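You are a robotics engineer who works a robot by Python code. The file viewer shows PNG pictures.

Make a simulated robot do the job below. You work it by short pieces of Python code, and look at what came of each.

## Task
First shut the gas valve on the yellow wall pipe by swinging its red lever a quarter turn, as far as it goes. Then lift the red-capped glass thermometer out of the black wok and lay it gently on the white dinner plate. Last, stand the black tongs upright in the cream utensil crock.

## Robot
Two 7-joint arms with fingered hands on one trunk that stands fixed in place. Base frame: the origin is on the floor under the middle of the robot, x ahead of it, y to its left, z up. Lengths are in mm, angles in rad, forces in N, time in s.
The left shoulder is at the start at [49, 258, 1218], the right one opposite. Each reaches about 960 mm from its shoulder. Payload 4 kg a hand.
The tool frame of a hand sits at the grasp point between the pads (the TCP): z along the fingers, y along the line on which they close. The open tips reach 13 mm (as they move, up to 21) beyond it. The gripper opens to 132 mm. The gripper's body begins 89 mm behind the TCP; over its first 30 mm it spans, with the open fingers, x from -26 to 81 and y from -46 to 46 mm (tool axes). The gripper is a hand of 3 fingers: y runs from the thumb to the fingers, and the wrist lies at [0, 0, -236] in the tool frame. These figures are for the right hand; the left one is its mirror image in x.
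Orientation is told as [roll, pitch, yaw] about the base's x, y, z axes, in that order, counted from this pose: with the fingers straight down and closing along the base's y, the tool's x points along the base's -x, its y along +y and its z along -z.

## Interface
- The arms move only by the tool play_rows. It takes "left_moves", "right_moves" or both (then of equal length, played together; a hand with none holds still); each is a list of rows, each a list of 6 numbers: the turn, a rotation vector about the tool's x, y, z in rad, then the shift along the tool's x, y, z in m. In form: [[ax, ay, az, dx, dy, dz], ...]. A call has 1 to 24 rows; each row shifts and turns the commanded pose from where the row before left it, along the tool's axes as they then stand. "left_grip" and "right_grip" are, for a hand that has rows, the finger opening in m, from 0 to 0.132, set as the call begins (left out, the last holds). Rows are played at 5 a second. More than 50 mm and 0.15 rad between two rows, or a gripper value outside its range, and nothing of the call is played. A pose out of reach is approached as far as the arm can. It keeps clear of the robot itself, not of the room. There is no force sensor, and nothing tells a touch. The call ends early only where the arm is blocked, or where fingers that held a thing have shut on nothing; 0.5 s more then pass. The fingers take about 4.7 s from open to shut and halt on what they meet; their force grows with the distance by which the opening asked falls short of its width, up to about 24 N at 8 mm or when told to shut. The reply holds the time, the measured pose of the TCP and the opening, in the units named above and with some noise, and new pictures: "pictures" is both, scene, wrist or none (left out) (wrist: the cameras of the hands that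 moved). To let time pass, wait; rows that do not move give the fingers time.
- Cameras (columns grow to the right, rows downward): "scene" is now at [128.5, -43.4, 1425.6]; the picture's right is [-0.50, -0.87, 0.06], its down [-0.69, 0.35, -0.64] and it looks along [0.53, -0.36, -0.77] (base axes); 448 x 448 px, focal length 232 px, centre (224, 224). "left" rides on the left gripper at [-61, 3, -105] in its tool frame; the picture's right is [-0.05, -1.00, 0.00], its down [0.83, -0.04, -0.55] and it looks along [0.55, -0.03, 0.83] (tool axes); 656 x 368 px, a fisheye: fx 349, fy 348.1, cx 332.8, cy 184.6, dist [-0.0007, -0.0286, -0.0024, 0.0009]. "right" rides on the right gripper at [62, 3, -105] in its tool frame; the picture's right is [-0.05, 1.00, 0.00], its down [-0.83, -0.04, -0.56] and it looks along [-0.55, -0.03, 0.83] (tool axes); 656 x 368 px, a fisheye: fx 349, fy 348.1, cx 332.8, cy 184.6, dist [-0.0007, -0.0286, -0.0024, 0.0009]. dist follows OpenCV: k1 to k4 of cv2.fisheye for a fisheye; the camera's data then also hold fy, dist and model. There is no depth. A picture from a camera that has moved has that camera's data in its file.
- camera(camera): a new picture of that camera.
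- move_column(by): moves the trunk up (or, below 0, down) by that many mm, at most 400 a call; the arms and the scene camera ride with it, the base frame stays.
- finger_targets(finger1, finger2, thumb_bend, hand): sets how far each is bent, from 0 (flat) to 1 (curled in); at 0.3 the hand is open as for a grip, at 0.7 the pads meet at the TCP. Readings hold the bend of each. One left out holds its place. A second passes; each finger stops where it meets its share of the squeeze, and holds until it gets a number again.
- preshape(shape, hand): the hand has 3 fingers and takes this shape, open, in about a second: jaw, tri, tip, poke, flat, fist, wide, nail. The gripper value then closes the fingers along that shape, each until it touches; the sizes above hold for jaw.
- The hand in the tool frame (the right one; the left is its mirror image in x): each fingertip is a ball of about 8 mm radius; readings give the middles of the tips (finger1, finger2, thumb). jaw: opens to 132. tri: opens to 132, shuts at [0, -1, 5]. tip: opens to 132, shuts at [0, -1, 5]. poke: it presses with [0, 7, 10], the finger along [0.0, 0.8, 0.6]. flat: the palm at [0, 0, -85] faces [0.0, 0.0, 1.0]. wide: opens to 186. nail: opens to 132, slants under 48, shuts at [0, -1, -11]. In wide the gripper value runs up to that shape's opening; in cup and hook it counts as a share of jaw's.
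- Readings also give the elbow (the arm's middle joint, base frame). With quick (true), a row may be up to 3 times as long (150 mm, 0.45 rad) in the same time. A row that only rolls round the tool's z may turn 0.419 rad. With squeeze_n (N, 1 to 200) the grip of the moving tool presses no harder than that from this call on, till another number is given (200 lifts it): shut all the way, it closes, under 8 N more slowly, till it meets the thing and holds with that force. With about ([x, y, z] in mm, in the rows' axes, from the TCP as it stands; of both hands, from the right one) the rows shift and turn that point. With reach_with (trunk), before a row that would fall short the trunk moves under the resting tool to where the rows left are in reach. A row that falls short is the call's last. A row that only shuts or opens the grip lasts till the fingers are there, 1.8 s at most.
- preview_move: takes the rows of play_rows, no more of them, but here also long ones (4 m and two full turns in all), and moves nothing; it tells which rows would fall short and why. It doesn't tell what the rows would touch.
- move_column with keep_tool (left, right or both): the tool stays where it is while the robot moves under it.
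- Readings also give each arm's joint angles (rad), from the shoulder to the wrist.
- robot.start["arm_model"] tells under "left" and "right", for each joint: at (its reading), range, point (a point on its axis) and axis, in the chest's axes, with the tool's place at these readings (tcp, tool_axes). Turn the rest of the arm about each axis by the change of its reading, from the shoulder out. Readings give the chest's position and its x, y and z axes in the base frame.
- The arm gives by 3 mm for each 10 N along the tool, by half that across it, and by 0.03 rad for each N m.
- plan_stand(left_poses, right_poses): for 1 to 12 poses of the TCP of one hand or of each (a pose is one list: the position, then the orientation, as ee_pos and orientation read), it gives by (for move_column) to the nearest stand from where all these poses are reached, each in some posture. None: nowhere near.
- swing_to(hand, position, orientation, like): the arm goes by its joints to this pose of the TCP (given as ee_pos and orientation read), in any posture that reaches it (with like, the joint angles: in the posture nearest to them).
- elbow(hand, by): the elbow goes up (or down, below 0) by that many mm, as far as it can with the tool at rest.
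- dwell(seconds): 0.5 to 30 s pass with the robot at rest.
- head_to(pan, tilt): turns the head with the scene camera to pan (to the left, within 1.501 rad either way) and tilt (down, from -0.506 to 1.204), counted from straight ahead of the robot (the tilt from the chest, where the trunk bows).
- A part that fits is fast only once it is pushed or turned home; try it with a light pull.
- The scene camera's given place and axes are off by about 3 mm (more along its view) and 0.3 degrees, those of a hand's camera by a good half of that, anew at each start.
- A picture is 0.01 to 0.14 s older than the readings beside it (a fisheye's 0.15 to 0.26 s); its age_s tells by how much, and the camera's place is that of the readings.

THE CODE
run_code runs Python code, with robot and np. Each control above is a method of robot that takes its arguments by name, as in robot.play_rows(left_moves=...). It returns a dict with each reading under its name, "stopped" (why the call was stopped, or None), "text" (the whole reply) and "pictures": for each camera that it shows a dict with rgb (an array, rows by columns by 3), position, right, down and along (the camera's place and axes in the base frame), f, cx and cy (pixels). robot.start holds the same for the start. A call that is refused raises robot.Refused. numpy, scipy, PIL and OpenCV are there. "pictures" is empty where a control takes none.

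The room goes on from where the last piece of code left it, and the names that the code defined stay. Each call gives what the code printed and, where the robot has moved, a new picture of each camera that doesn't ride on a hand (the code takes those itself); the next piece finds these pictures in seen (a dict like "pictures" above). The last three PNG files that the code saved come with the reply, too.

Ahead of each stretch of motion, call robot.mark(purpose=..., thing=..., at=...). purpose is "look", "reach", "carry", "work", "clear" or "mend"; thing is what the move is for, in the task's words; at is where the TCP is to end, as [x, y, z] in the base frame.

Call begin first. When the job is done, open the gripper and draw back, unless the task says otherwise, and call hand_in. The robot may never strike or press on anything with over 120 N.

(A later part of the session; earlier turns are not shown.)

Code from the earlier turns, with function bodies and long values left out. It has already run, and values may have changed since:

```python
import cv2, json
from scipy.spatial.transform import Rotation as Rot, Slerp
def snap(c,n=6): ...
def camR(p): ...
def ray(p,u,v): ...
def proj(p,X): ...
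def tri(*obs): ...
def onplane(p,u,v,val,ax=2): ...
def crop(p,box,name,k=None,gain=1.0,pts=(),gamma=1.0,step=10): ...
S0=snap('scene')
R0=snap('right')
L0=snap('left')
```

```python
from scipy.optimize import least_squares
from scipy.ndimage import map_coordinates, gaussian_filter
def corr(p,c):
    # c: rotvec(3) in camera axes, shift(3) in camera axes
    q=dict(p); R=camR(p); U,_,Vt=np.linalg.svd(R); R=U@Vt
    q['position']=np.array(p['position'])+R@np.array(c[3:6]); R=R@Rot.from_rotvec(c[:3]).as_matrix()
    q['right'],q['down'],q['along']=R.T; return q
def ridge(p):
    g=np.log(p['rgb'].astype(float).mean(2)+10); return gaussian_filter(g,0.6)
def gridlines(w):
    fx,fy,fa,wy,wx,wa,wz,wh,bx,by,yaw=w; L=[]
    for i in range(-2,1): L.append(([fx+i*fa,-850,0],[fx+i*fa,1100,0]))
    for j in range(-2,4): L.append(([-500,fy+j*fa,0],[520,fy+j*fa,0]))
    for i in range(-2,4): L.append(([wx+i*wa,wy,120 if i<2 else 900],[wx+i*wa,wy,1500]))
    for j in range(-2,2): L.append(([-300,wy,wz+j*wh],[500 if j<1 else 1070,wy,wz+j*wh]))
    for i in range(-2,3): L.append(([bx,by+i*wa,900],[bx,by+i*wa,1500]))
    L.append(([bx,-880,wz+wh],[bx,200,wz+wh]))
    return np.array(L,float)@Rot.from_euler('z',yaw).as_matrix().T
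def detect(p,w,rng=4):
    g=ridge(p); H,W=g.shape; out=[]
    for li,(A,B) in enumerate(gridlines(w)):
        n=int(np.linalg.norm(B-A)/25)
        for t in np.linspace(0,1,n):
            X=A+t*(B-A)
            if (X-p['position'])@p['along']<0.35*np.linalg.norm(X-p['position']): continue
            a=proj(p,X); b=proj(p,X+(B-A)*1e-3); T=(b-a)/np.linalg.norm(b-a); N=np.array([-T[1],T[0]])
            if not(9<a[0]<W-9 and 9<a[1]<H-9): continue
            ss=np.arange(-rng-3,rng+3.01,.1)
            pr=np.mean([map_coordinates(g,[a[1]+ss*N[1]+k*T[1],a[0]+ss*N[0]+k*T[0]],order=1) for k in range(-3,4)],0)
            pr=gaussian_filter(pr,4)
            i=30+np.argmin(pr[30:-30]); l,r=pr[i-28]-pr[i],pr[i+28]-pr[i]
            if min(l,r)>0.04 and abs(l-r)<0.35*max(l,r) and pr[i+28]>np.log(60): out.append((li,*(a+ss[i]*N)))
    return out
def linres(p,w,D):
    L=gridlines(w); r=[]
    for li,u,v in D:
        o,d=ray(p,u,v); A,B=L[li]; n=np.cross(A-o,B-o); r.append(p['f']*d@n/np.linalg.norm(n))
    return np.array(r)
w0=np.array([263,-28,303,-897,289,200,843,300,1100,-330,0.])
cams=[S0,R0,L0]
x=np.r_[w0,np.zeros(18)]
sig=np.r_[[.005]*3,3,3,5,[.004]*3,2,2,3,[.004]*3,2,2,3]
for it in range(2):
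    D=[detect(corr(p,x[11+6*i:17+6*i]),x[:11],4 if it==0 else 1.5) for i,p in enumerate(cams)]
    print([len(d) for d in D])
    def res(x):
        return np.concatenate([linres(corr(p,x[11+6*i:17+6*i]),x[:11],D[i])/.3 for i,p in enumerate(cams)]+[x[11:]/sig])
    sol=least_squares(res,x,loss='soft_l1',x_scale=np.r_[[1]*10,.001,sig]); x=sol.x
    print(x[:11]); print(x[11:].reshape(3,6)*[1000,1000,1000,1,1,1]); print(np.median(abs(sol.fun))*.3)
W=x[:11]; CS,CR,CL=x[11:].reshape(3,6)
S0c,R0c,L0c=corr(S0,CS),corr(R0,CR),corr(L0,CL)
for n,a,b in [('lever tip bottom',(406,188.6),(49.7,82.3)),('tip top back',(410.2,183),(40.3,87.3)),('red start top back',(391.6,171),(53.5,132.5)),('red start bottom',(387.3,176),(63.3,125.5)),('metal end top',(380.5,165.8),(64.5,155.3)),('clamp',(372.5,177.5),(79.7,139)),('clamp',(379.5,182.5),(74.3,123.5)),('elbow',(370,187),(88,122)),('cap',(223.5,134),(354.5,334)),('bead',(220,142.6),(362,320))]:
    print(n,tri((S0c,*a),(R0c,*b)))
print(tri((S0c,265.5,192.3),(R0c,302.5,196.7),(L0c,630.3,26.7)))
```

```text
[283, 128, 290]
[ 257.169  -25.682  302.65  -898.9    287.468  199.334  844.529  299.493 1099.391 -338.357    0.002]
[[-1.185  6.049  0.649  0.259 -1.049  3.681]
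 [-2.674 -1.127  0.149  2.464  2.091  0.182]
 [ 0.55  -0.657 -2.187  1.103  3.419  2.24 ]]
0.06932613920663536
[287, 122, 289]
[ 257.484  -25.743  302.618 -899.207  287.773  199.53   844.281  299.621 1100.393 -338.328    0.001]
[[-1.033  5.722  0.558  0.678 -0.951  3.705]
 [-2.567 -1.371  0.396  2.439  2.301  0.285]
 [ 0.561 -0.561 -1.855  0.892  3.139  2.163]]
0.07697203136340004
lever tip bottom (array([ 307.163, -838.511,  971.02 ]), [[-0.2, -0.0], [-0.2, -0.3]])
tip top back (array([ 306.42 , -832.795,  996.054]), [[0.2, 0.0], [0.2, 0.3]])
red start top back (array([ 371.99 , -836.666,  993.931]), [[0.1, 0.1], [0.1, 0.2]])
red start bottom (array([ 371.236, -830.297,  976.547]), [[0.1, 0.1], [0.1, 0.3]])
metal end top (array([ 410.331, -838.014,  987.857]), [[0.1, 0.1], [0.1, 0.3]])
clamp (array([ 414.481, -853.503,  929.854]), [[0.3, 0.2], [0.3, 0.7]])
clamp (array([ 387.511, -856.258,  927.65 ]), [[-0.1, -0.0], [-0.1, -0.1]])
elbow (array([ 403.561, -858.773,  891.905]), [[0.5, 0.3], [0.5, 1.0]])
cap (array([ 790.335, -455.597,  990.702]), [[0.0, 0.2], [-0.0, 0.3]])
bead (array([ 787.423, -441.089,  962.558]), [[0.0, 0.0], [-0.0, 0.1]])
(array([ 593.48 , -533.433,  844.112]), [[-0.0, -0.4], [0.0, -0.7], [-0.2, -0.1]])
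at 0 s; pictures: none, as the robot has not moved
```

```python
RB=np.diag([-1.,1,-1])
def e2R(e): return Rot.from_euler('xyz',e).as_matrix()@RB
def R2e(R): return Rot.from_matrix(R@RB.T).as_euler('xyz')
def unit(v): v=np.array(v,float); return v/np.linalg.norm(v)
def frame(z,y):
    z=unit(z); y=np.array(y,float); y=unit(y-z*(y@z)); return np.c_[np.cross(y,z),y,z]
def rv(v): return Rot.from_rotvec(v).as_matrix()
last=robot.start
cmd={h:(np.array(last[h+'_ee_pos']),e2R(last[h+'_orientation'])) for h in('left','right')}
def meas(h='right'): return np.array(last[h+'_ee_pos']),e2R(last[h+'_orientation'])
def torows(start,poses):
    p,R=start; rows=[]
    for q,Q in poses:
        rows.append([*map(float,Rot.from_matrix(R.T@Q).as_rotvec()),*map(float,R.T@(np.array(q)-p)/1000)]); p,R=np.array(q,float),Q
    return rows
def path(start,wps,v=35,w=.12,n=None,blend=.3,ease=(1,1)):
    # flowing path through way points, corners rounded, eased at the ends
    W_=[start]+[(np.array(p,float),R) for p,R in wps]
    d=[max(np.linalg.norm(b[0]-a[0])/v,Rot.from_matrix(a[1].T@b[1]).magnitude()/w,1e-3) for a,b in zip(W_,W_[1:])]
    T=np.r_[0,np.cumsum(d)]; Ps=np.array([a[0] for a in W_]); sl=Slerp(T,Rot.from_matrix([a[1] for a in W_]))
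    def lin(t): t=min(max(t,0),T[-1]); return np.array([np.interp(t,T,Ps[:,k]) for k in range(3)]),sl(t).as_matrix()
    def mix(a,b,s): return a[0]+(b[0]-a[0])*s,a[1]@rv(s*Rot.from_matrix(a[1].T@b[1]).as_rotvec())
    def at(t):
        for i in range(1,len(T)-1):
            r=blend*min(d[i-1],d[i])
            if abs(t-T[i])<r:
                s=(t-T[i]+r)/(2*r); return mix(mix(lin(T[i]-r),W_[i],s),mix(W_[i],lin(T[i]+r),s),s)
        return lin(t)
    if n is None: n=max(2,int(np.ceil(T[-1]+.8*sum(ease))))
    sp=np.ones(n)
    for k,f in enumerate([.4,.8]):
        if ease[0]: sp[k]=min(sp[k],f)
        if ease[1]: sp[-1-k]=min(sp[-1-k],f)
    return [at(t) for t in np.cumsum(sp)/sp.sum()*T[-1]]
def show(r,hs=('right',)):
    print('t',r.get('clock'),'stopped',r['stopped'])
    for h in hs:
        print(h,r[h+'_ee_pos'],r[h+'_orientation'],'grip',r[h+'_grip_width'],'q',r[h+'_joint angles'],'elb',r[h+'_elbow'])
        p,R=np.array(r[h+'_ee_pos']),e2R(r[h+'_orientation'])
        print('  err',p-cmd[h][0],Rot.from_matrix(R@cmd[h][1].T).as_rotvec(),'tips',r[h+'_fingertips'],r[h+'_bend'])
    print('  chest',r['chest position'],r['chest axes'][0],r['trunk travel left (down, up)'])
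def play(right=None,left=None,**kw):
    global last
    n=len(right or left); k=int(np.ceil(n/24)); m=int(np.ceil(n/k))
    for i in range(0,n,m):
        a=dict(kw) if i==0 else {k_:v for k_,v in kw.items() if k_=='reach_with'}
        for h,ps in(('right',right),('left',left)):
            if ps: a[h+'_moves']=torows(cmd[h],ps[i:i+m])
        r=robot.play_rows(**a); last=r
        for h,ps in(('right',right),('left',left)):
            if ps: e=ps[i:i+m][-1]; cmd[h]=(np.array(e[0],float),e[1])
        if r['stopped'] or 'short' in r['text']: print(r['text']); break
    show(r,[h for h,ps in(('right',right),('left',left)) if ps]); return r
def preview(wps,h='right'):
    print(robot.preview_move(**{h+'_moves':torows(cmd[h],wps)})['text'])
AM=robot.start['arm_model']
def fk(q,h='right',chest=None):
    m=AM[h]; R=np.eye(3); t=np.zeros(3); pts=[]
    for i in range(7):
        p=np.array(m['point'][i]); pts.append(R@p+t)
        Ri=rv(unit(m['axis'][i])*(q[i]-m['at'][i])); t=R@(p-Ri@p)+t; R=R@Ri
    cp,cA=chest if chest else (np.array(last['chest position']),np.array(last['chest axes']).T)
    return cp+cA@(R@m['tcp']+t),cA@R@np.array(m['tool_axes']).T,np.array(pts)@cA.T+cp
def ik(p,R,q0,h='right',chest=None,reg=1.):
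    lo,hi=np.array(AM[h]['range']).T
    def f(q):
        a,A,_=fk(q,h,chest); return np.r_[a-p,300*Rot.from_matrix(A@R.T).as_rotvec(),reg*(q-q0)]
    s=least_squares(f,np.clip(q0,lo+.031,hi-.031),bounds=(lo+.03,hi-.03)); return s.x,np.linalg.norm(s.fun[:6])
print(fk(last['right_joint angles']))
Rv=frame([0,-1,0],[0,0,-1]); piv=np.array([401,-828,983.])
def arc(a,r=70,piv_=None,R_=None):
    Q=rv([0,-a,0]); return (piv if piv_ is None else piv_)+Q@[-r,0,0],Q@(Rv if R_ is None else R_)
preview([([331,-750,983],Rv),arc(0)]+[arc(a) for a in(.4,.8,1.2,1.62)])
preview([([331,-750,983],Rv),arc(0)]+[arc(-a) for a in(.4,.8,1.2,1.62)])
q=np.array(last['right_joint angles'])
for p,R in path(cmd['right'],[([331,-750,983],Rv),arc(0)])[::2]+[arc(a) for a in(.4,.8,1.2,1.62)]:
    q,e=ik(p,R,q); print(p,q,round(e,1),fk(q)[2][3])
```

```text
(array([ 313.766, -467.687, 1212.899]), array([[-1.   ,  0.001, -0.   ],
       [ 0.001,  1.   , -0.001],
       [ 0.   , -0.001, -1.   ]]), array([[  50.612, -185.002, 1218.048],
       [  50.609, -258.502, 1218.022],
       [  10.523, -335.542, 1271.46 ],
       [ -54.263, -523.784, 1405.233],
       [  64.41 , -543.709, 1432.186],
       [ 313.906, -467.309, 1449.316],
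       [ 313.867, -467.358, 1394.317]]))
right hand would fall short: row 4, 5, 6 (row 4: joint 5, 7 at its end (1 is at the shoulder); short by 13.0 mm and 0.192 rad; another posture of the arm reaches the last pose; with reach_with the robot looks for a place from which the rows are in reach)
right fingertips at the last pose, as now bent (base frame): [[479.0, -831.0, 907.0], [477.0, -831.0, 931.0], [329.0, -830.0, 911.0]]
every row is in reach
right fingertips at the last pose, as now bent (base frame): [[330.0, -831.0, 1070.0], [329.0, -831.0, 1047.0], [479.0, -830.0, 1051.0]]
[ 316.262 -478.897 1204.362] [ 0.748  2.29  -0.437  1.976 -0.974  1.621  1.61 ] 0.0 [ -52.594 -522.922 1407.368]
[ 318.341 -517.134 1173.14 ] [ 0.707  2.33  -0.463  2.042 -1.17   1.533  1.639] 0.0 [ -50.533 -514.581 1419.554]
[ 320.65  -559.62  1138.449] [ 0.625  2.358 -0.489  2.117 -1.412  1.434  1.742] 0.0 [ -37.335 -508.684 1432.723]
[ 322.96  -602.106 1103.759] [ 0.49   2.35  -0.501  2.176 -1.698  1.383  1.928] 0.0 [  -6.927 -510.907 1440.291]
[ 325.27  -644.592 1069.068] [ 0.3    2.282 -0.49   2.194 -2.019  1.435  2.154] 0.0 [  39.447 -525.5   1430.176]
[ 327.579 -687.078 1034.377] [ 0.062  2.16  -0.45   2.147 -2.338  1.582  2.337] 0.0 [  88.614 -548.664 1393.468]
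[ 329.889 -729.564  999.687] [-0.217  1.992 -0.344  2.019 -2.651  1.76   2.414] 0.0 [ 120.863 -572.939 1330.314]
[ 331.    -786.177  983.   ] [-0.344  1.905 -0.305  1.851 -2.819  1.739  2.408] 0.0 [ 122.95  -582.599 1296.388]
[ 331. -828.  983.] [-0.334  1.908 -0.348  1.749 -2.825  1.627  2.407] 0.0 [ 121.682 -582.691 1297.166]
[ 336.526 -828.     955.741] [-0.559  1.884 -0.164  1.685 -2.832  1.629  2.837] 0.0 [ 137.148 -583.333 1276.393]
[ 352.231 -828.     932.785] [-0.693  1.772  0.142  1.594 -2.832  1.619  2.972] 44.1 [ 124.349 -590.508 1245.299]
[ 375.635 -828.     917.757] [-0.859  1.613  0.583  1.542 -2.832  1.543  2.972] 107.8 [  91.38  -597.218 1213.875]
[ 404.443 -828.     913.085] [-0.656  1.376  0.694  1.567 -2.832  1.376  2.972] 166.2 [  35.807 -595.697 1168.14 ]
at 0 s; pictures: scene
```

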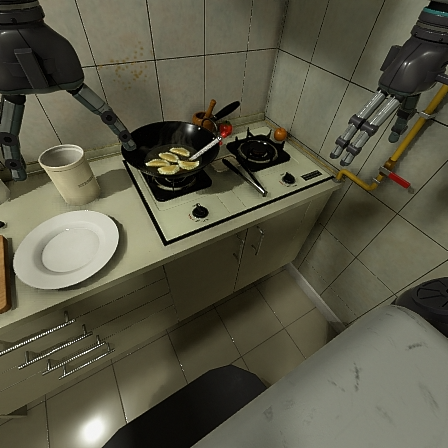

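```python
Rv=frame([0,-1,0],[0,0,1])
p0=cmd['right'][0]; p1=np.array([331,-755,983.])
for name,Rf in [('tilt+roll',lambda s: rv([-np.pi/2*s,0,0])@RB@rv([0,0,-np.pi*s])),('geo',lambda s: rv(-np.pi*s*unit([0,-1,-1]))@RB)]:
    wps=[(p0+(p1-p0)*s,Rf(s)) for s in np.linspace(0,1,9)[1:]]
    print(name)
    preview(wps+[arc(0)]+[arc(a) for a in(.4,.8,1.2,1.62)])
    preview(wps+[arc(0)]+[arc(-a) for a in(.4,.8,1.2,1.62)])
    q=np.array(last['right_joint angles'])
    for p,R in wps+[arc(a) for a in(0,.4,.8,1.2,1.62)]:
        q,e=ik(p,R,q); print(p.round(),q.round(2),round(e,1),fk(q)[2][3].round(),fk(q)[2][5].round())
print('scale top',tri((S0c,217,139.2),(R0c,365,326.8)))
print('scale oil',tri((S0c,190,158.2),(R0c,410,301.5)))
print('tong tip',tri((S0c,222.5,159),(R0c,340,290.5)))
```

```text
tilt+roll
every row is in reach
right fingertips at the last pose, as now bent (base frame): [[330.0, -831.0, 923.0], [331.0, -831.0, 899.0], [479.0, -830.0, 919.0]]
every row is in reach
right fingertips at the last pose, as now bent (base frame): [[477.0, -831.0, 1039.0], [478.0, -831.0, 1063.0], [329.0, -830.0, 1058.0]]
[ 318. -506. 1183.] [ 0.76  2.26 -0.45  2.02 -1.15  1.61  1.26] 0.0 [ -50. -530. 1399.] [ 318. -460. 1415.]
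[ 320. -542. 1154.] [ 0.73  2.26 -0.48  2.08 -1.36  1.56  0.92] 0.0 [ -45. -530. 1401.] [ 320. -451. 1373.]
[ 322. -577. 1126.] [ 0.66  2.27 -0.51  2.14 -1.58  1.5   0.62] 0.0 [ -33. -528. 1410.] [ 321. -446. 1322.]
[ 323. -613. 1097.] [ 0.51  2.29 -0.52  2.18 -1.8   1.44  0.38] 0.0 [  -6. -525. 1423.] [ 323. -446. 1264.]
[ 325. -648. 1069.] [ 0.3   2.29 -0.5   2.19 -2.02  1.42  0.19] 0.0 [  40. -525. 1431.] [ 325. -452. 1200.]
[ 327. -684. 1040.] [ 0.01  2.28 -0.44  2.15 -2.23  1.47  0.02] 0.0 [ 101. -526. 1424.] [ 327. -465. 1131.]
[ 329. -719. 1012.] [-0.34  2.28 -0.35  2.04 -2.37  1.55 -0.16] 0.0 [ 171. -523. 1396.] [ 329. -488. 1058.]
[ 331. -755.  983.] [-0.71  2.32 -0.24  1.86 -2.42  1.62 -0.37] 0.0 [ 237. -514. 1347.] [ 331. -519.  983.]
[ 331. -828.  983.] [-0.71  2.27 -0.33  1.69 -2.48  1.46 -0.41] 0.0 [ 225. -526. 1338.] [ 331. -592.  983.]
[ 337. -828.  956.] [-0.76  2.13 -0.2   1.64 -2.59  1.53 -0.09] 0.0 [ 206. -549. 1306.] [ 336. -592.  956.]
[ 352. -828.  933.] [-0.88  2.03 -0.01  1.57 -2.68  1.57  0.23] 0.0 [ 195. -563. 1274.] [ 352. -592.  933.]
[ 376. -828.  918.] [-1.04  2.01  0.19  1.49 -2.72  1.57  0.57] 0.0 [ 199. -564. 1250.] [ 376. -592.  918.]
[ 404. -828.  913.] [-1.12  2.17  0.15  1.38 -2.55  1.49  1.05] 1.9 [ 245. -537. 1252.] [ 403. -591.  915.]
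geo
every row is in reach
right fingertips at the last pose, as now bent (base frame): [[330.0, -831.0, 923.0], [331.0, -831.0, 899.0], [479.0, -830.0, 919.0]]
every row is in reach
right fingertips at the last pose, as now bent (base frame): [[477.0, -831.0, 1039.0], [478.0, -831.0, 1063.0], [329.0, -830.0, 1059.0]]
[ 318. -506. 1183.] [ 0.48  2.22 -0.33  1.81 -1.    1.8   1.29] 0.0 [   9. -536. 1412.] [ 382. -497. 1410.]
[ 320. -542. 1154.] [ 0.17  2.22 -0.22  1.69 -1.1   1.9   0.95] 0.0 [  70. -532. 1421.] [ 438. -507. 1356.]
[ 322. -577. 1126.] [-0.1   2.28 -0.15  1.62 -1.23  1.93  0.63] 0.0 [ 127. -520. 1423.] [ 476. -504. 1289.]
[ 323. -613. 1097.] [-0.31  2.34 -0.12  1.6  -1.39  1.9   0.34] 0.0 [ 176. -505. 1418.] [ 491. -494. 1215.]
[ 325. -648. 1069.] [-0.48  2.4  -0.12  1.63 -1.56  1.83  0.12] 0.0 [ 216. -490. 1407.] [ 480. -485. 1142.]
[ 327. -684. 1040.] [-0.61  2.46 -0.16  1.69 -1.75  1.72 -0.05] 0.0 [ 247. -477. 1392.] [ 445. -482. 1075.]
[ 329. -719. 1012.] [-0.73  2.5  -0.23  1.77 -1.97  1.59 -0.16] 0.0 [ 272. -466. 1374.] [ 393. -492. 1021.]
[ 331. -755.  983.] [-0.84  2.54 -0.32  1.83 -2.24  1.47 -0.22] 0.0 [ 291. -460. 1352.] [ 331. -519.  983.]
[ 331. -828.  983.] [-0.86  2.46 -0.4   1.67 -2.31  1.33 -0.26] 0.0 [ 279. -482. 1338.] [ 331. -592.  983.]
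[ 337. -828.  956.] [-0.9   2.35 -0.29  1.61 -2.39  1.4   0.08] 0.0 [ 264. -506. 1314.] [ 336. -592.  956.]
[ 352. -828.  933.] [-0.97  2.26 -0.14  1.54 -2.46  1.45  0.41] 0.0 [ 253. -524. 1289.] [ 352. -592.  933.]
[ 376. -828.  918.] [-1.06  2.2   0.01  1.45 -2.51  1.48  0.72] 0.0 [ 247. -533. 1266.] [ 376. -592.  918.]
[ 404. -828.  913.] [-1.12  2.17  0.15  1.38 -2.55  1.49  1.05] 1.9 [ 246. -536. 1252.] [ 403. -591.  915.]
scale top (array([ 801.056, -435.932,  969.47 ]), [[0.0, 0.2], [-0.0, 0.3]])
scale oil (array([ 832.466, -339.555,  896.078]), [[0.1, 0.3], [0.0, 0.6]])
tong tip (array([ 826.504, -480.437,  857.922]), [[-0.1, -0.3], [-0.0, -0.6]])
at 0 s; pictures: scene
```

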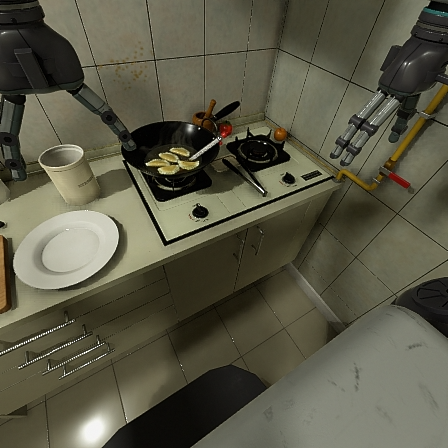

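```python
Rf=lambda s: rv([-np.pi/2*s,0,0])@RB@rv([0,0,-np.pi*s])
sp=np.ones(24); sp[[0,-1]]=.45; sp[[1,-2]]=.85; ss=np.cumsum(sp)/sp.sum()
p1=np.array([331,-760,988.])
ps=[(p0+(p1-p0)*s,rv([-np.pi/2*s,0,0])@RB@rv([0,0,-np.pi*.94*s])) for s in ss]
print(np.linalg.norm(np.array(torows(cmd['right'],ps))[:,:3],axis=1).max())
robot.mark(purpose='reach',thing='red lever of the gas valve',at=[331,-828,983])
r=play(ps,right_grip=.055)
R1=snap('right'); S1=snap('scene'); R1c=corr(R1,CR); S1c=corr(S1,CS)
lev=[[x,y,z] for x in(306.5,371.5) for y in(-831,-839) for z in(972,994)]
crop(R1c,(0,0,656,368),'a.png',k=2,step=40,pts=lev,gamma=.8)
crop(S1c,(328,110,448,230),'b.png',pts=lev,gamma=.7)
```

```text
0.14798005288852253
t 5.5 stopped None
right [332.6, -759.8, 988.3] [1.575, 0.187, -3.136] grip 54.8 q [-0.635, 2.246, -0.251, 1.876, -2.494, 1.662, -0.244] elb [213.9, -528.5, 1349.3]
  err [1.6 0.2 0.3] [-0.004  0.001  0.005] tips [[11.9, 34.7, 5.3], [-12.2, 35.5, 5.2], [0.2, -36.7, 3.9]] [0.54, 0.54, 0.53]
  chest [14.0, -2.9, 1222.5] [0.9928, 0.0003, -0.1201] [-250.0, 212.0]
a.png k 2
b.png k 9
at 6 s; pictures: scene, a.png, b.png
```

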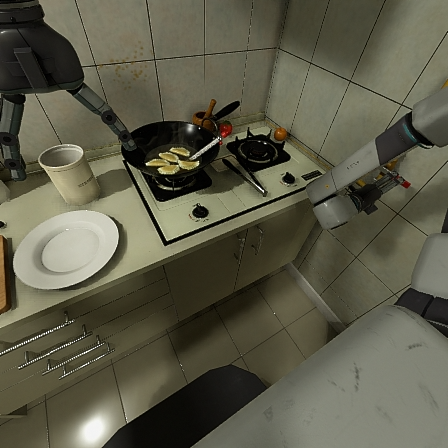

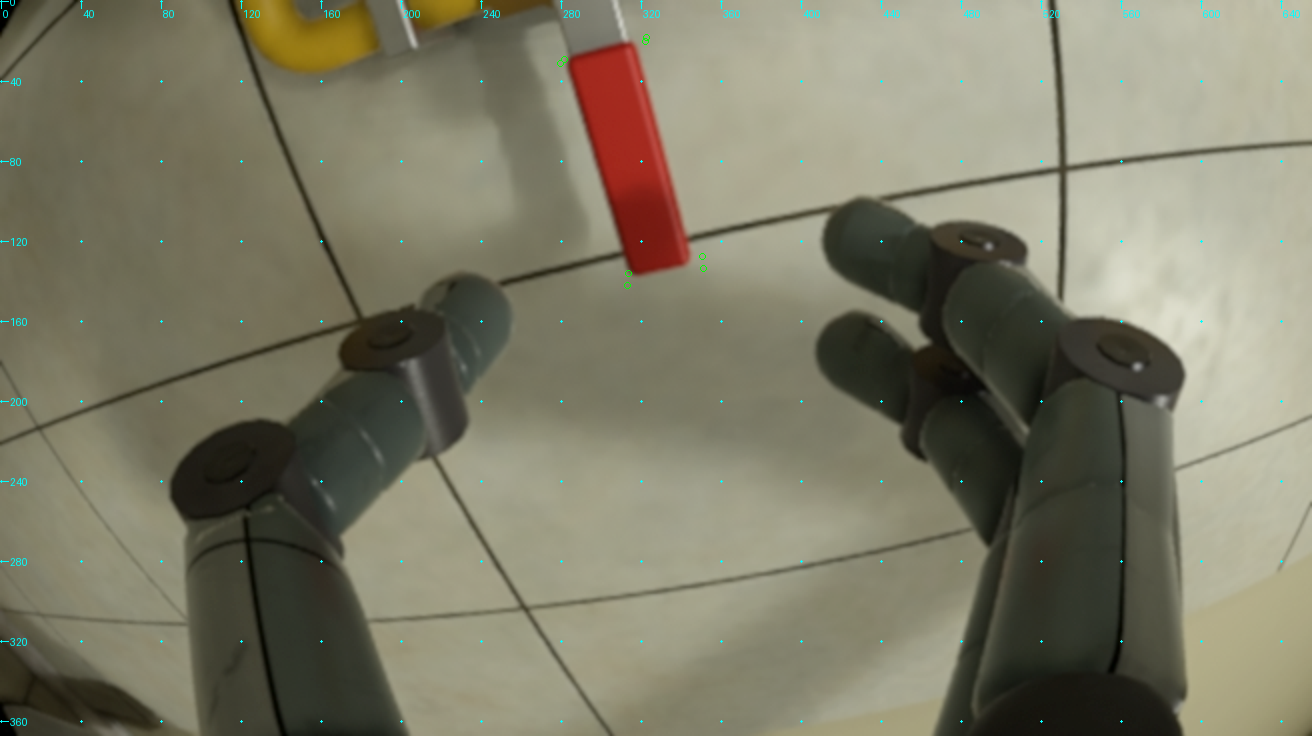

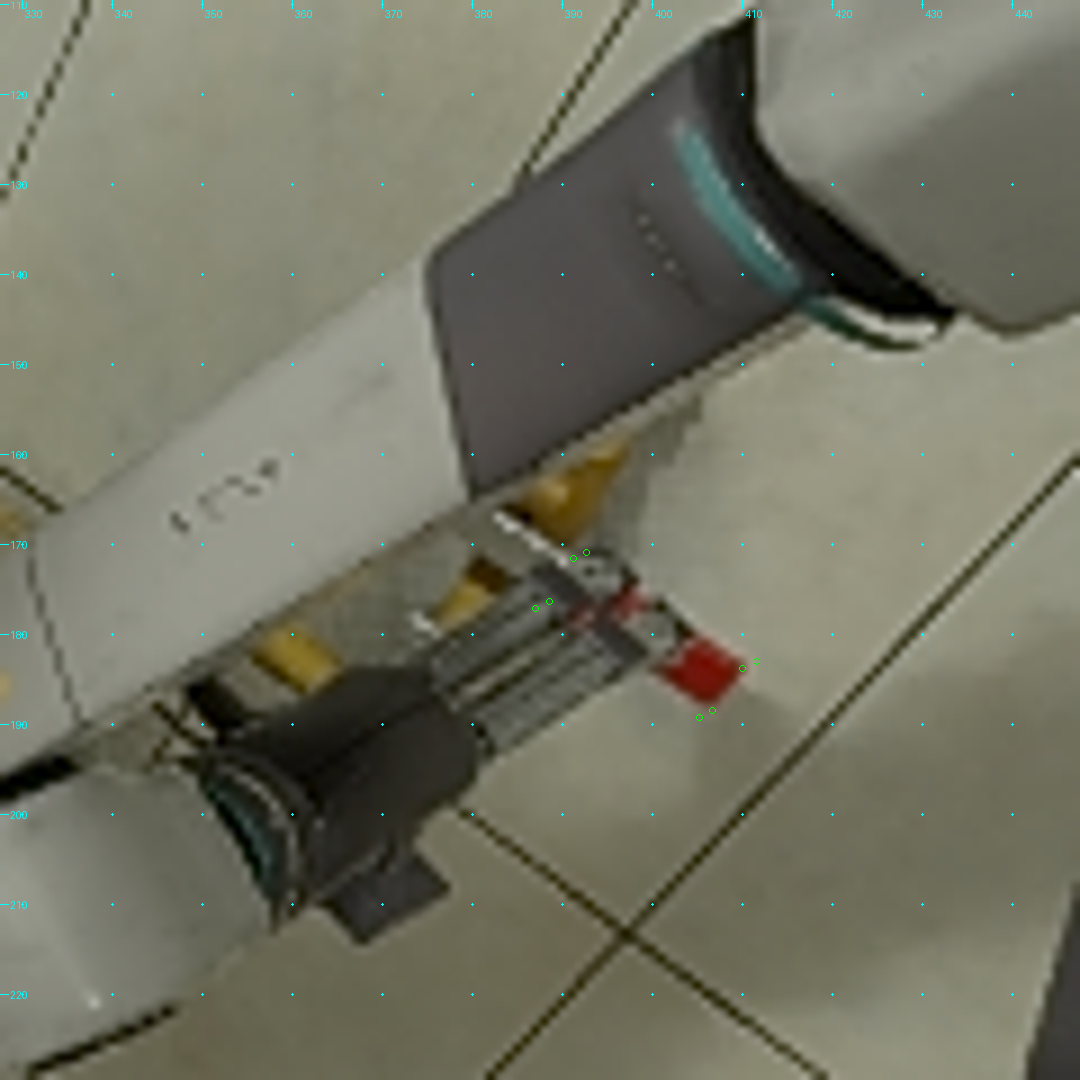

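```python
print('tip bottom front',tri((S0c,406,188.6),(R0c,49.7,82.3),(R1c,316,137.5)))
print('tip top front',tri((S0c,409.2,183.8),(R0c,42.8,87.3),(R1c,344.5,131.5)))
print('red bottom front',tri((S0c,387.3,176),(R0c,63.3,125.5),(R1c,283.5,29.5)))
print('red top front',tri((S0c,390.7,171.8),(R0c,56,131.8),(R1c,316.5,20.5)))
print('clamp top front',tri((S0c,379.0,182.7),(R0c,75.3,123.3),(R1c,204,25)))
print('tile',tri((S0c,396.5,213.3),(R0c,72,53),(R1c,180,159.5)))
print('pipe',[tri((S0c,*a),(R0c,*b))[0] for a,b in [((393.7,158.5),(41,160))]])
for y in(-855,-860,-865): print(onplane(S0c,400.5,149.5,y,1),onplane(R0c,27,175,y,1))
print(onplane(S0c,380.5,165.8,-837,1),onplane(R0c,64.5,155.3,-837,1))
p,R=meas(); tips=[p+R@t for t in last['right_fingertips']]
crop(R1c,(110,0,470,200),'a.png',k=4,step=20,pts=tips,gamma=.7)
```

```text
tip bottom front (array([ 306.687, -835.821,  973.149]), [[-0.1, -0.2], [-0.1, -0.4], [-0.4, 0.2]])
tip top front (array([ 307.773, -833.963,  990.832]), [[-0.1, 0.2], [-0.1, -0.1], [0.7, -0.8]])
red bottom front (array([ 371.992, -833.136,  974.216]), [[0.0, 0.3], [-0.0, 0.3], [0.7, -0.7]])
red top front (array([ 372.141, -833.986,  991.3  ]), [[-0.0, 0.1], [-0.1, -0.1], [0.4, -0.9]])
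clamp top front (array([ 387.685, -854.794,  926.508]), [[-0.0, 0.1], [0.0, -0.3], [0.6, -1.1]])
tile (array([ 288.889, -897.359,  844.633]), [[0.1, -0.0], [0.0, 0.2], [-0.3, 0.4]])
pipe [array([ 395.998, -854.478, 1020.785])]
[ 395.444 -855.    1053.391] [ 397.7   -855.    1054.875]
[ 397.078 -860.    1051.105] [ 399.492 -860.    1051.522]
[ 398.713 -865.    1048.819] [ 401.284 -865.    1048.168]
[ 410.443 -837.     988.422] [ 409.442 -837.     988.78 ]
a.png k 4
at 6 s; pictures: a.png
```

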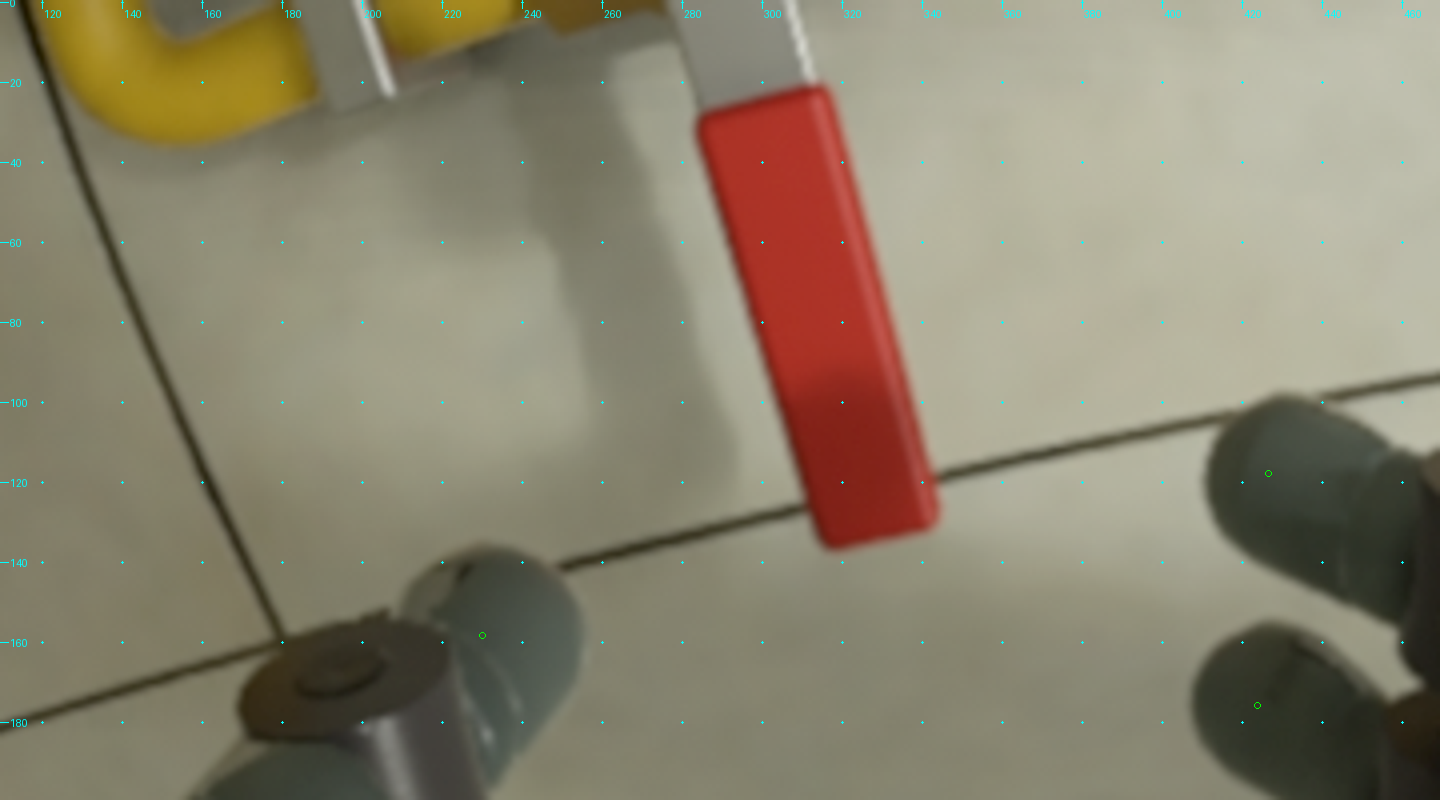

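```python
piv=np.array([401.0,-834.5,982.3])
g=arc(0,72)
robot.mark(purpose='reach',thing='red lever of the gas valve',at=g[0].tolist())
r=play(path(cmd['right'],[(g[0]+[0,25,0],g[1]),g],v=20,w=.08))
r=play([g],right_grip=0,squeeze_n=14)
R2=snap('right',3); R2c=corr(R2,CR)
def levpts(a): return [np.array([401.5,-834.5,982.3])+rv([0,-a,0])@[-r_,0,z] for r_ in(29.5,94.5) for z in(-8.8,8.8)]
crop(R2c,(0,0,656,368),'a.png',k=2,step=40,pts=levpts(0),gamma=.8)
if 12<last['right_grip_width']<21:
    robot.mark(purpose='work',thing='red lever of the gas valve',at=arc(np.pi/2,72)[0].tolist())
    r=play([arc(a,72) for a in(.03,.065,.10)])
    R3=snap('right',3); R3c=corr(R3,CR)
    crop(R3c,(0,0,656,368),'b.png',k=2,step=40,pts=levpts(0),gamma=.8)
```

```text
t 7.8 stopped None
right [328.6, -832.4, 984.3] [1.573, 0.005, -3.141] grip 54.8 q [-0.668, 2.241, -0.342, 1.707, -2.517, 1.475, -0.424] elb [209.9, -528.2, 1342.3]
  err [-0.4  2.1  2. ] [-0.002 -0.005  0.001] tips [[11.9, 34.7, 5.3], [-12.2, 35.5, 5.2], [0.2, -36.7, 3.9]] [0.54, 0.54, 0.53]
  chest [14.0, -2.9, 1222.5] [0.9928, 0.0002, -0.1201] [-250.0, 212.0]
t 10.3 stopped None
right [328.6, -833.0, 984.4] [1.572, 0.003, -3.141] grip 14.7 q [-0.667, 2.241, -0.344, 1.707, -2.515, 1.473, -0.426] elb [209.9, -528.2, 1342.3]
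  err [-0.4  1.5  2.1] [-0.001 -0.003  0.001] tips [[11.9, 11.1, 5.6], [-12.1, 10.7, 4.8], [-0.3, -20.1, 4.2]] [0.69, 0.68, 0.62]
  chest [13.9, -2.9, 1222.5] [0.9928, 0.0002, -0.12] [-250.0, 212.0]
a.png k 2
t 11.3 stopped None
right [329.6, -832.1, 982.0] [1.586, 0.099, 3.14] grip 13.8 q [-0.679, 2.208, -0.314, 1.691, -2.541, 1.501, -0.349] elb [210.0, -537.6, 1333.6]
  err [0.24  2.4   6.888] [-0.015  0.001 -0.003] tips [[11.8, 11.5, 6.4], [-11.3, 13.7, 7.0], [0.0, -17.5, 3.3]] [0.67, 0.66, 0.63]
  chest [14.0, -0.4, 1221.4] [0.9929, 0.0001, -0.1193] [-250.0, 212.0]
b.png k 2
at 11 s; pictures: scene, a.png, b.png
```

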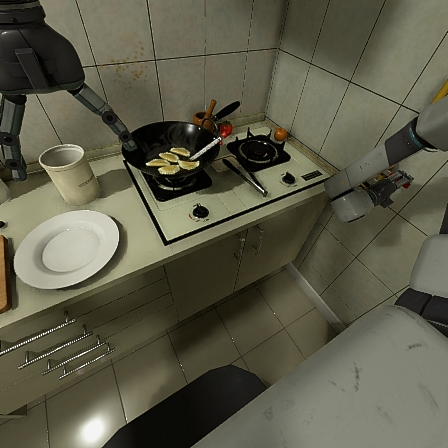

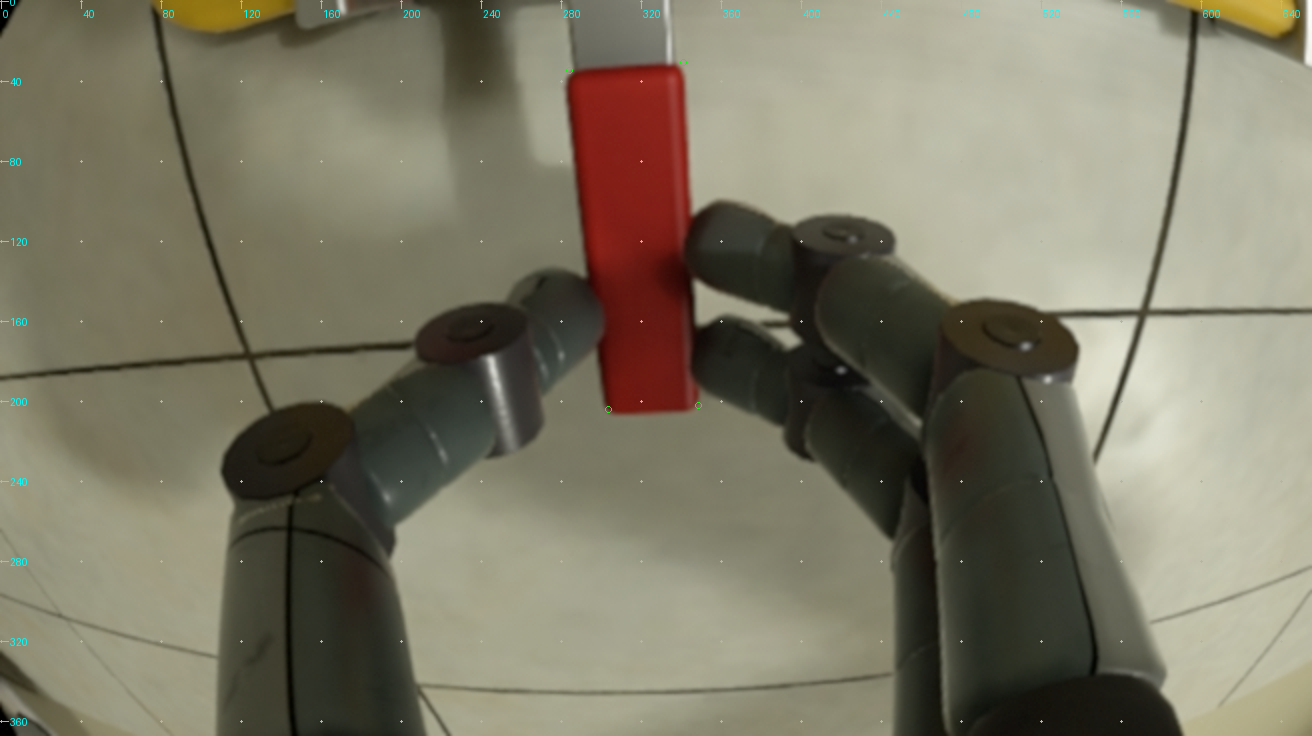

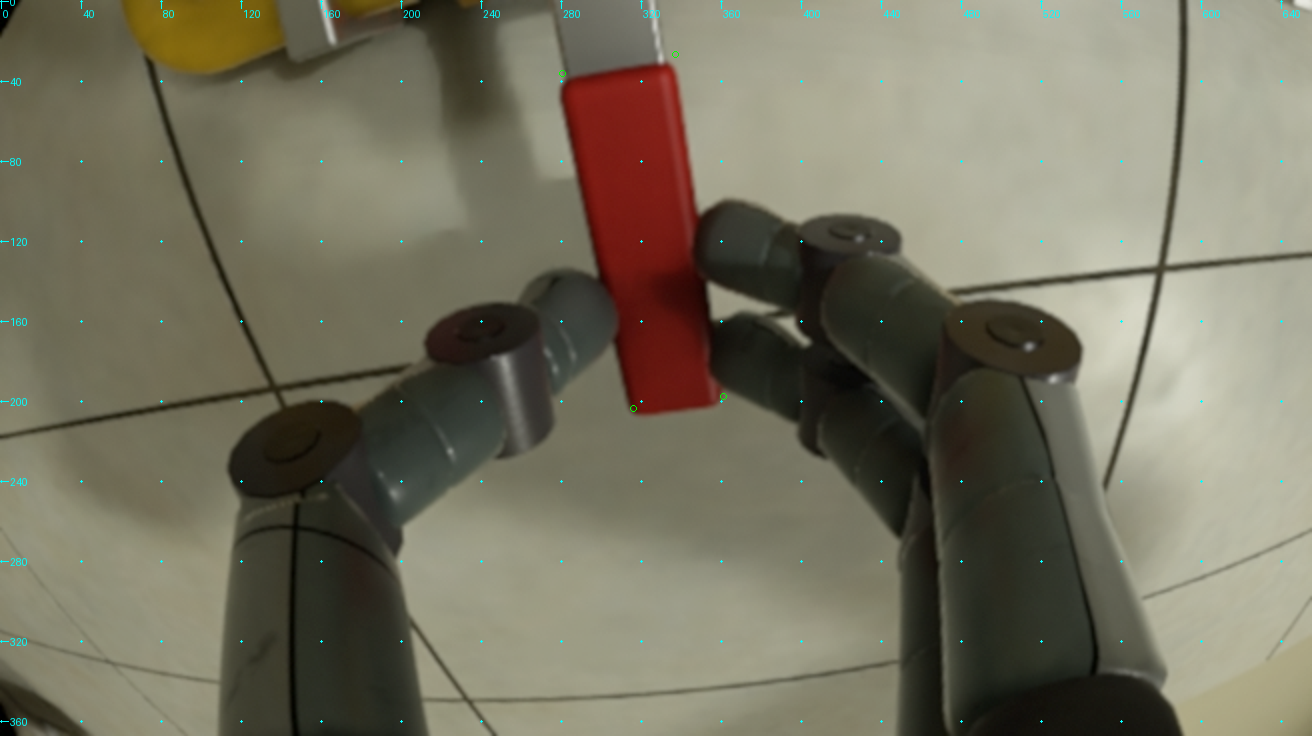

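```python
robot.mark(purpose='work',thing='red lever of the gas valve',at=arc(-np.pi/2,72)[0].tolist())
r=play([arc(a,72) for a in(.05,-.02,-.09,-.14)])
R4=snap('right',3); R4c=corr(R4,CR)
crop(R4c,(0,0,656,368),'a.png',k=2,step=40,pts=levpts(0),gamma=.8)
def levang(pc):
    a=pc['rgb'].astype(int); m=((a[...,0]>1.8*a[...,1])&(a[...,0]>50)).astype(np.uint8)
    n,lab,st,_=cv2.connectedComponentsWithStats(m); i=1+np.argmax(st[1:,4])
    c=max(cv2.findContours((lab==i).astype(np.uint8),cv2.RETR_EXTERNAL,cv2.CHAIN_APPROX_NONE)[0],key=len)[:,0]
    X=np.array([onplane(pc,u,v,-835.5,1) for u,v in c])[:,[0,2]]
    rc=cv2.minAreaRect(X.astype(np.float32)); print('rect',rc,'angle up',np.degrees(np.arctan2(rc[0][1]-982.3,401.5-rc[0][0])))
for pc in(R2c,R3c,R4c): levang(pc)
```

```text
t 12.6 stopped None
right [330.1, -833.7, 994.4] [1.571, -0.139, 3.141] grip 14.8 q [-0.66, 2.29, -0.375, 1.719, -2.477, 1.445, -0.546] elb [219.9, -520.1, 1351.4]
  err [0.396 0.8   2.053] [-0.    -0.001 -0.001] tips [[12.3, 9.4, 4.8], [-12.1, 9.5, 5.5], [-0.1, -20.9, 4.2]] [0.69, 0.7, 0.62]
  chest [13.1, -4.2, 1221.7] [0.9927, 0.0003, -0.1207] [-250.0, 212.0]
a.png k 2
rect ((338.3621520996094, 982.133056640625), (18.768033981323242, 66.99577331542969), 89.83722686767578) angle up -0.15149594002821953
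rect ((337.6042175292969, 981.7828369140625), (18.60853385925293, 66.67273712158203), 89.8224105834961) angle up -0.46373350433035576
rect ((339.4967346191406, 989.091796875), (18.46770477294922, 66.1199722290039), 83.13732147216797) angle up 6.2512189576403765
at 13 s; pictures: scene, a.png
```

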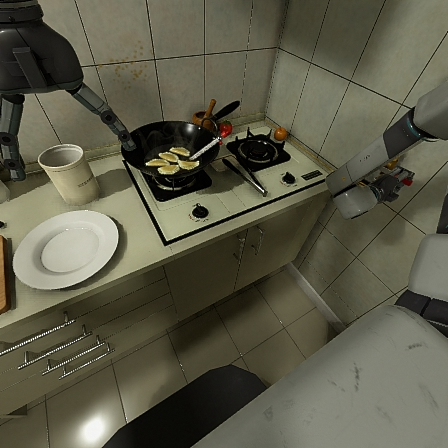

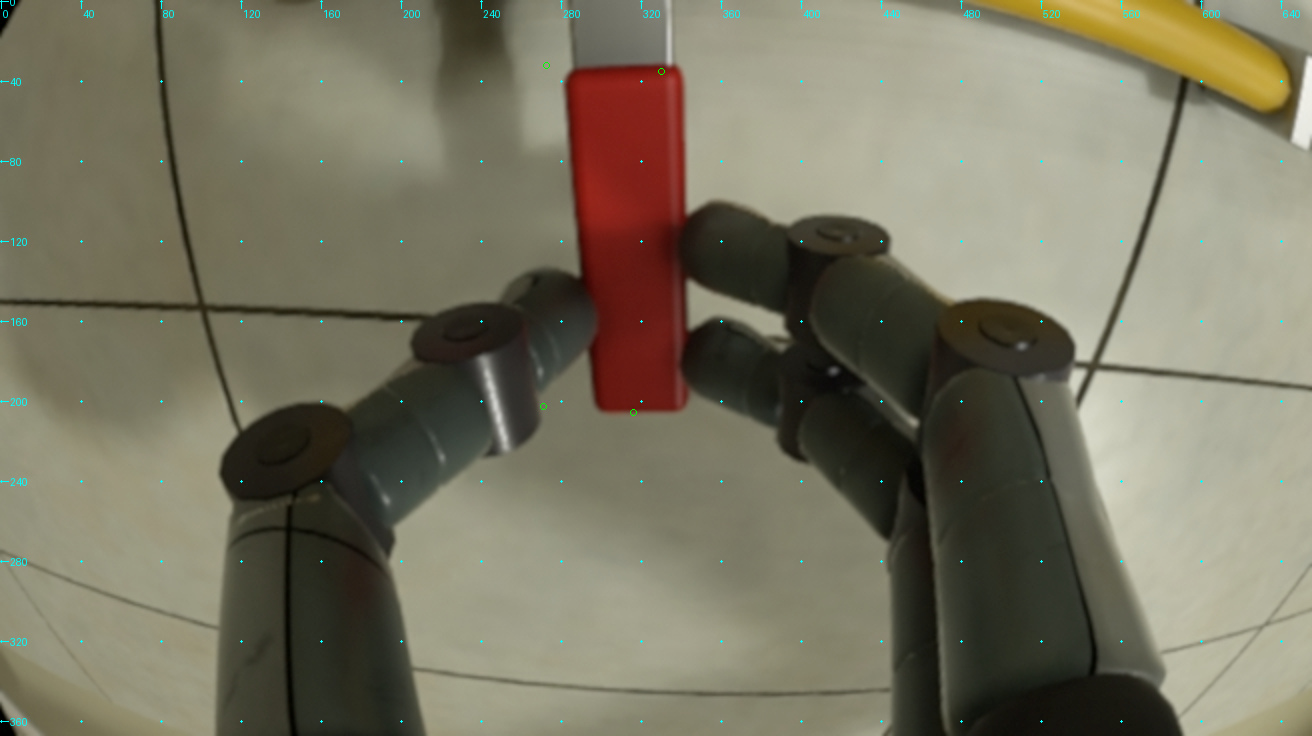

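```python
sp=np.ones(16); sp[[0,-1]]=.45; sp[[1,-2]]=.8; ss=np.cumsum(sp)/sp.sum()
r=play([arc(-.14-(1.65-.14)*s,72) for s in ss])
R5=snap('right',3); R5c=corr(R5,CR)
crop(R5c,(0,0,656,368),'a.png',k=2,step=40,pts=levpts(-np.pi/2),gamma=.8); levang(R5c)
```

```text
t 16.3 stopped None
right [405.4, -832.0, 1056.0] [-1.551, -1.494, -0.021] grip 14.9 q [-0.578, 2.342, -0.284, 1.613, -2.395, 1.407, -2.285] elb [218.7, -508.7, 1377.8]
  err [-1.297  2.5    1.926] [ 0.002 -0.002 -0.001] tips [[12.3, 9.4, 4.8], [-12.1, 9.5, 5.5], [-0.1, -20.9, 4.2]] [0.69, 0.7, 0.62]
  chest [14.8, -5.3, 1223.6] [0.9929, 0.0003, -0.1192] [-250.0, 212.0]
a.png k 2
rect ((402.8899841308594, 1041.7559814453125), (18.355405807495117, 66.33230590820312), 0.49130138754844666) angle up 91.33923817303874
at 16 s; pictures: scene, a.png
```

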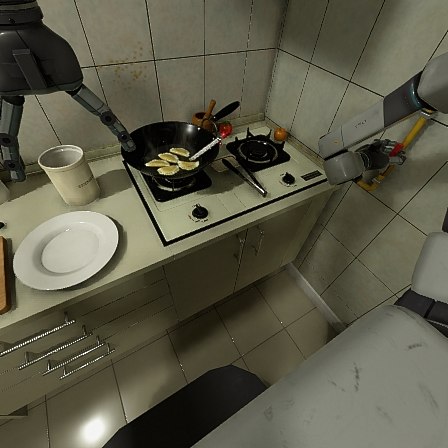

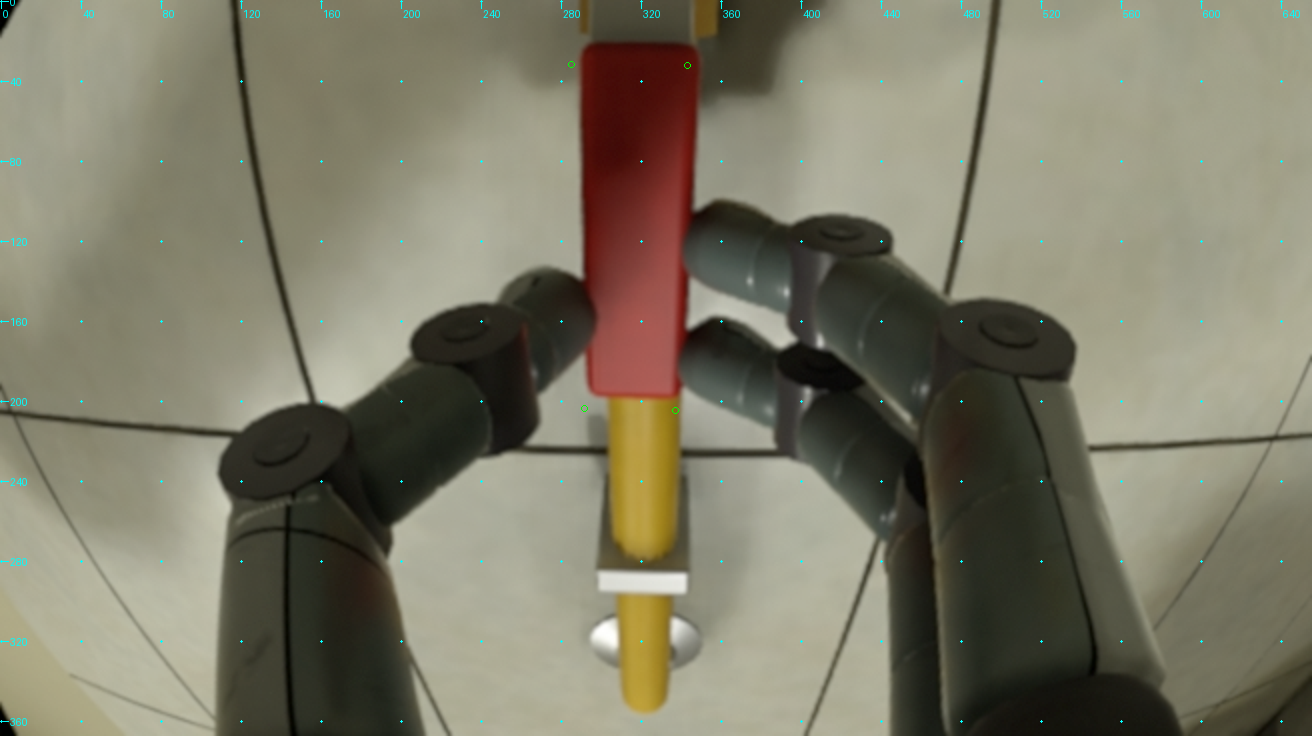

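```python
r=play([arc(-a,72) for a in(1.68,1.71)])
R6=snap('right',3); R6c=corr(R6,CR)
crop(R6c,(0,0,656,368),'a.png',k=2,step=40,pts=levpts(-np.pi/2),gamma=.8); levang(R6c)
# plan thermometer
cap=np.array([790.3,-455.6,990.7]); oil=np.array([832.5,-339.5,896.]); ax=unit(cap-oil); print(ax,np.linalg.norm(cap-oil))
def thermR(phi,sg=1,lean=0):
    dn=unit(np.array([0,0,-1.])+ax*ax[2]); side=unit(np.cross(ax,dn)); side*=np.sign(side[0])
    z=np.cos(phi)*dn+np.sin(phi)*side; y=np.cross(z,sg*ax)
    return frame(np.cos(lean)*z-np.sin(lean)*ax,y)
for phi in(0,.3,.6,.9,1.2):
  for lean in(0,.5):
    for sg in(1,-1):
        R=thermR(phi,sg,lean); g=cap-ax*40
        print(phi,lean,sg,R[:,2].round(2),(g-236*R[:,2]).round(),robot.plan_stand(right_poses=[[*g,*R2e(R)]])['text'])
```

```text
t 17.2 stopped None
right [405.8, -832.0, 1053.8] [-1.56, -1.439, -0.013] grip 15.6 q [-0.595, 2.354, -0.283, 1.6, -2.382, 1.396, -2.337] elb [223.7, -505.6, 1376.0]
  err [-5.19   2.5    0.196] [ 0.001 -0.007 -0.002] tips [[12.3, 9.4, 4.8], [-12.0, 7.2, 4.2], [-0.1, -22.0, 3.4]] [0.69, 0.7, 0.62]
  chest [12.6, -4.7, 1222.9] [0.993, -0.0003, -0.1181] [-250.0, 212.0]
a.png k 2
rect ((402.318115234375, 1041.084716796875), (18.34552764892578, 66.13748931884766), 0.018299762159585953) angle up 90.79734200763312
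[-0.271 -0.746  0.608] 155.6539109691755
0 0 1 [-0.21 -0.57 -0.79] [ 850. -291. 1154.] by: None
0 0 -1 [-0.21 -0.57 -0.79] [ 850. -291. 1154.] by: None
0 0.5 1 [-0.05 -0.14 -0.99] [ 814. -392. 1200.] by: None
0 0.5 -1 [-0.05 -0.14 -0.99] [ 814. -392. 1200.] by: None
0.3 0 1 [ 0.08 -0.65 -0.76] [ 782. -273. 1145.] by: -200.0
0.3 0 -1 [ 0.08 -0.65 -0.76] [ 782. -273. 1145.] by: -200.0
0.3 0.5 1 [ 0.2  -0.21 -0.96] [ 754. -376. 1192.] by: -200.0
0.3 0.5 -1 [ 0.2  -0.21 -0.96] [ 754. -376. 1192.] by: -200.0
0.6 0 1 [ 0.36 -0.66 -0.66] [ 716. -269. 1121.] by: -200.0
0.6 0 -1 [ 0.36 -0.66 -0.66] [ 716. -269. 1121.] by: -200.0
0.6 0.5 1 [ 0.45 -0.23 -0.87] [ 696. -372. 1171.] by: -200.0
0.6 0.5 -1 [ 0.45 -0.23 -0.87] [ 696. -372. 1171.] by: -200.0
0.9 0 1 [ 0.61 -0.62 -0.49] [ 658. -279. 1083.] by: -100.0
0.9 0 -1 [ 0.61 -0.62 -0.49] [ 658. -279. 1083.] by: -100.0
0.9 0.5 1 [ 0.66 -0.19 -0.72] [ 645. -381. 1137.] by: -100.0
0.9 0.5 -1 [ 0.66 -0.19 -0.72] [ 645. -381. 1137.] by: -100.0
1.2 0 1 [ 0.8  -0.53 -0.29] [ 612. -302. 1034.] by: -100.0
1.2 0 -1 [ 0.8  -0.53 -0.29] [ 612. -302. 1034.] by: -100.0
1.2 0.5 1 [ 0.83 -0.1  -0.54] [ 605. -401. 1095.] by: 0.0
1.2 0.5 -1 [ 0.83 -0.1  -0.54] [ 605. -401. 1095.] by: 0.0
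at 17 s; pictures: scene, a.png
```

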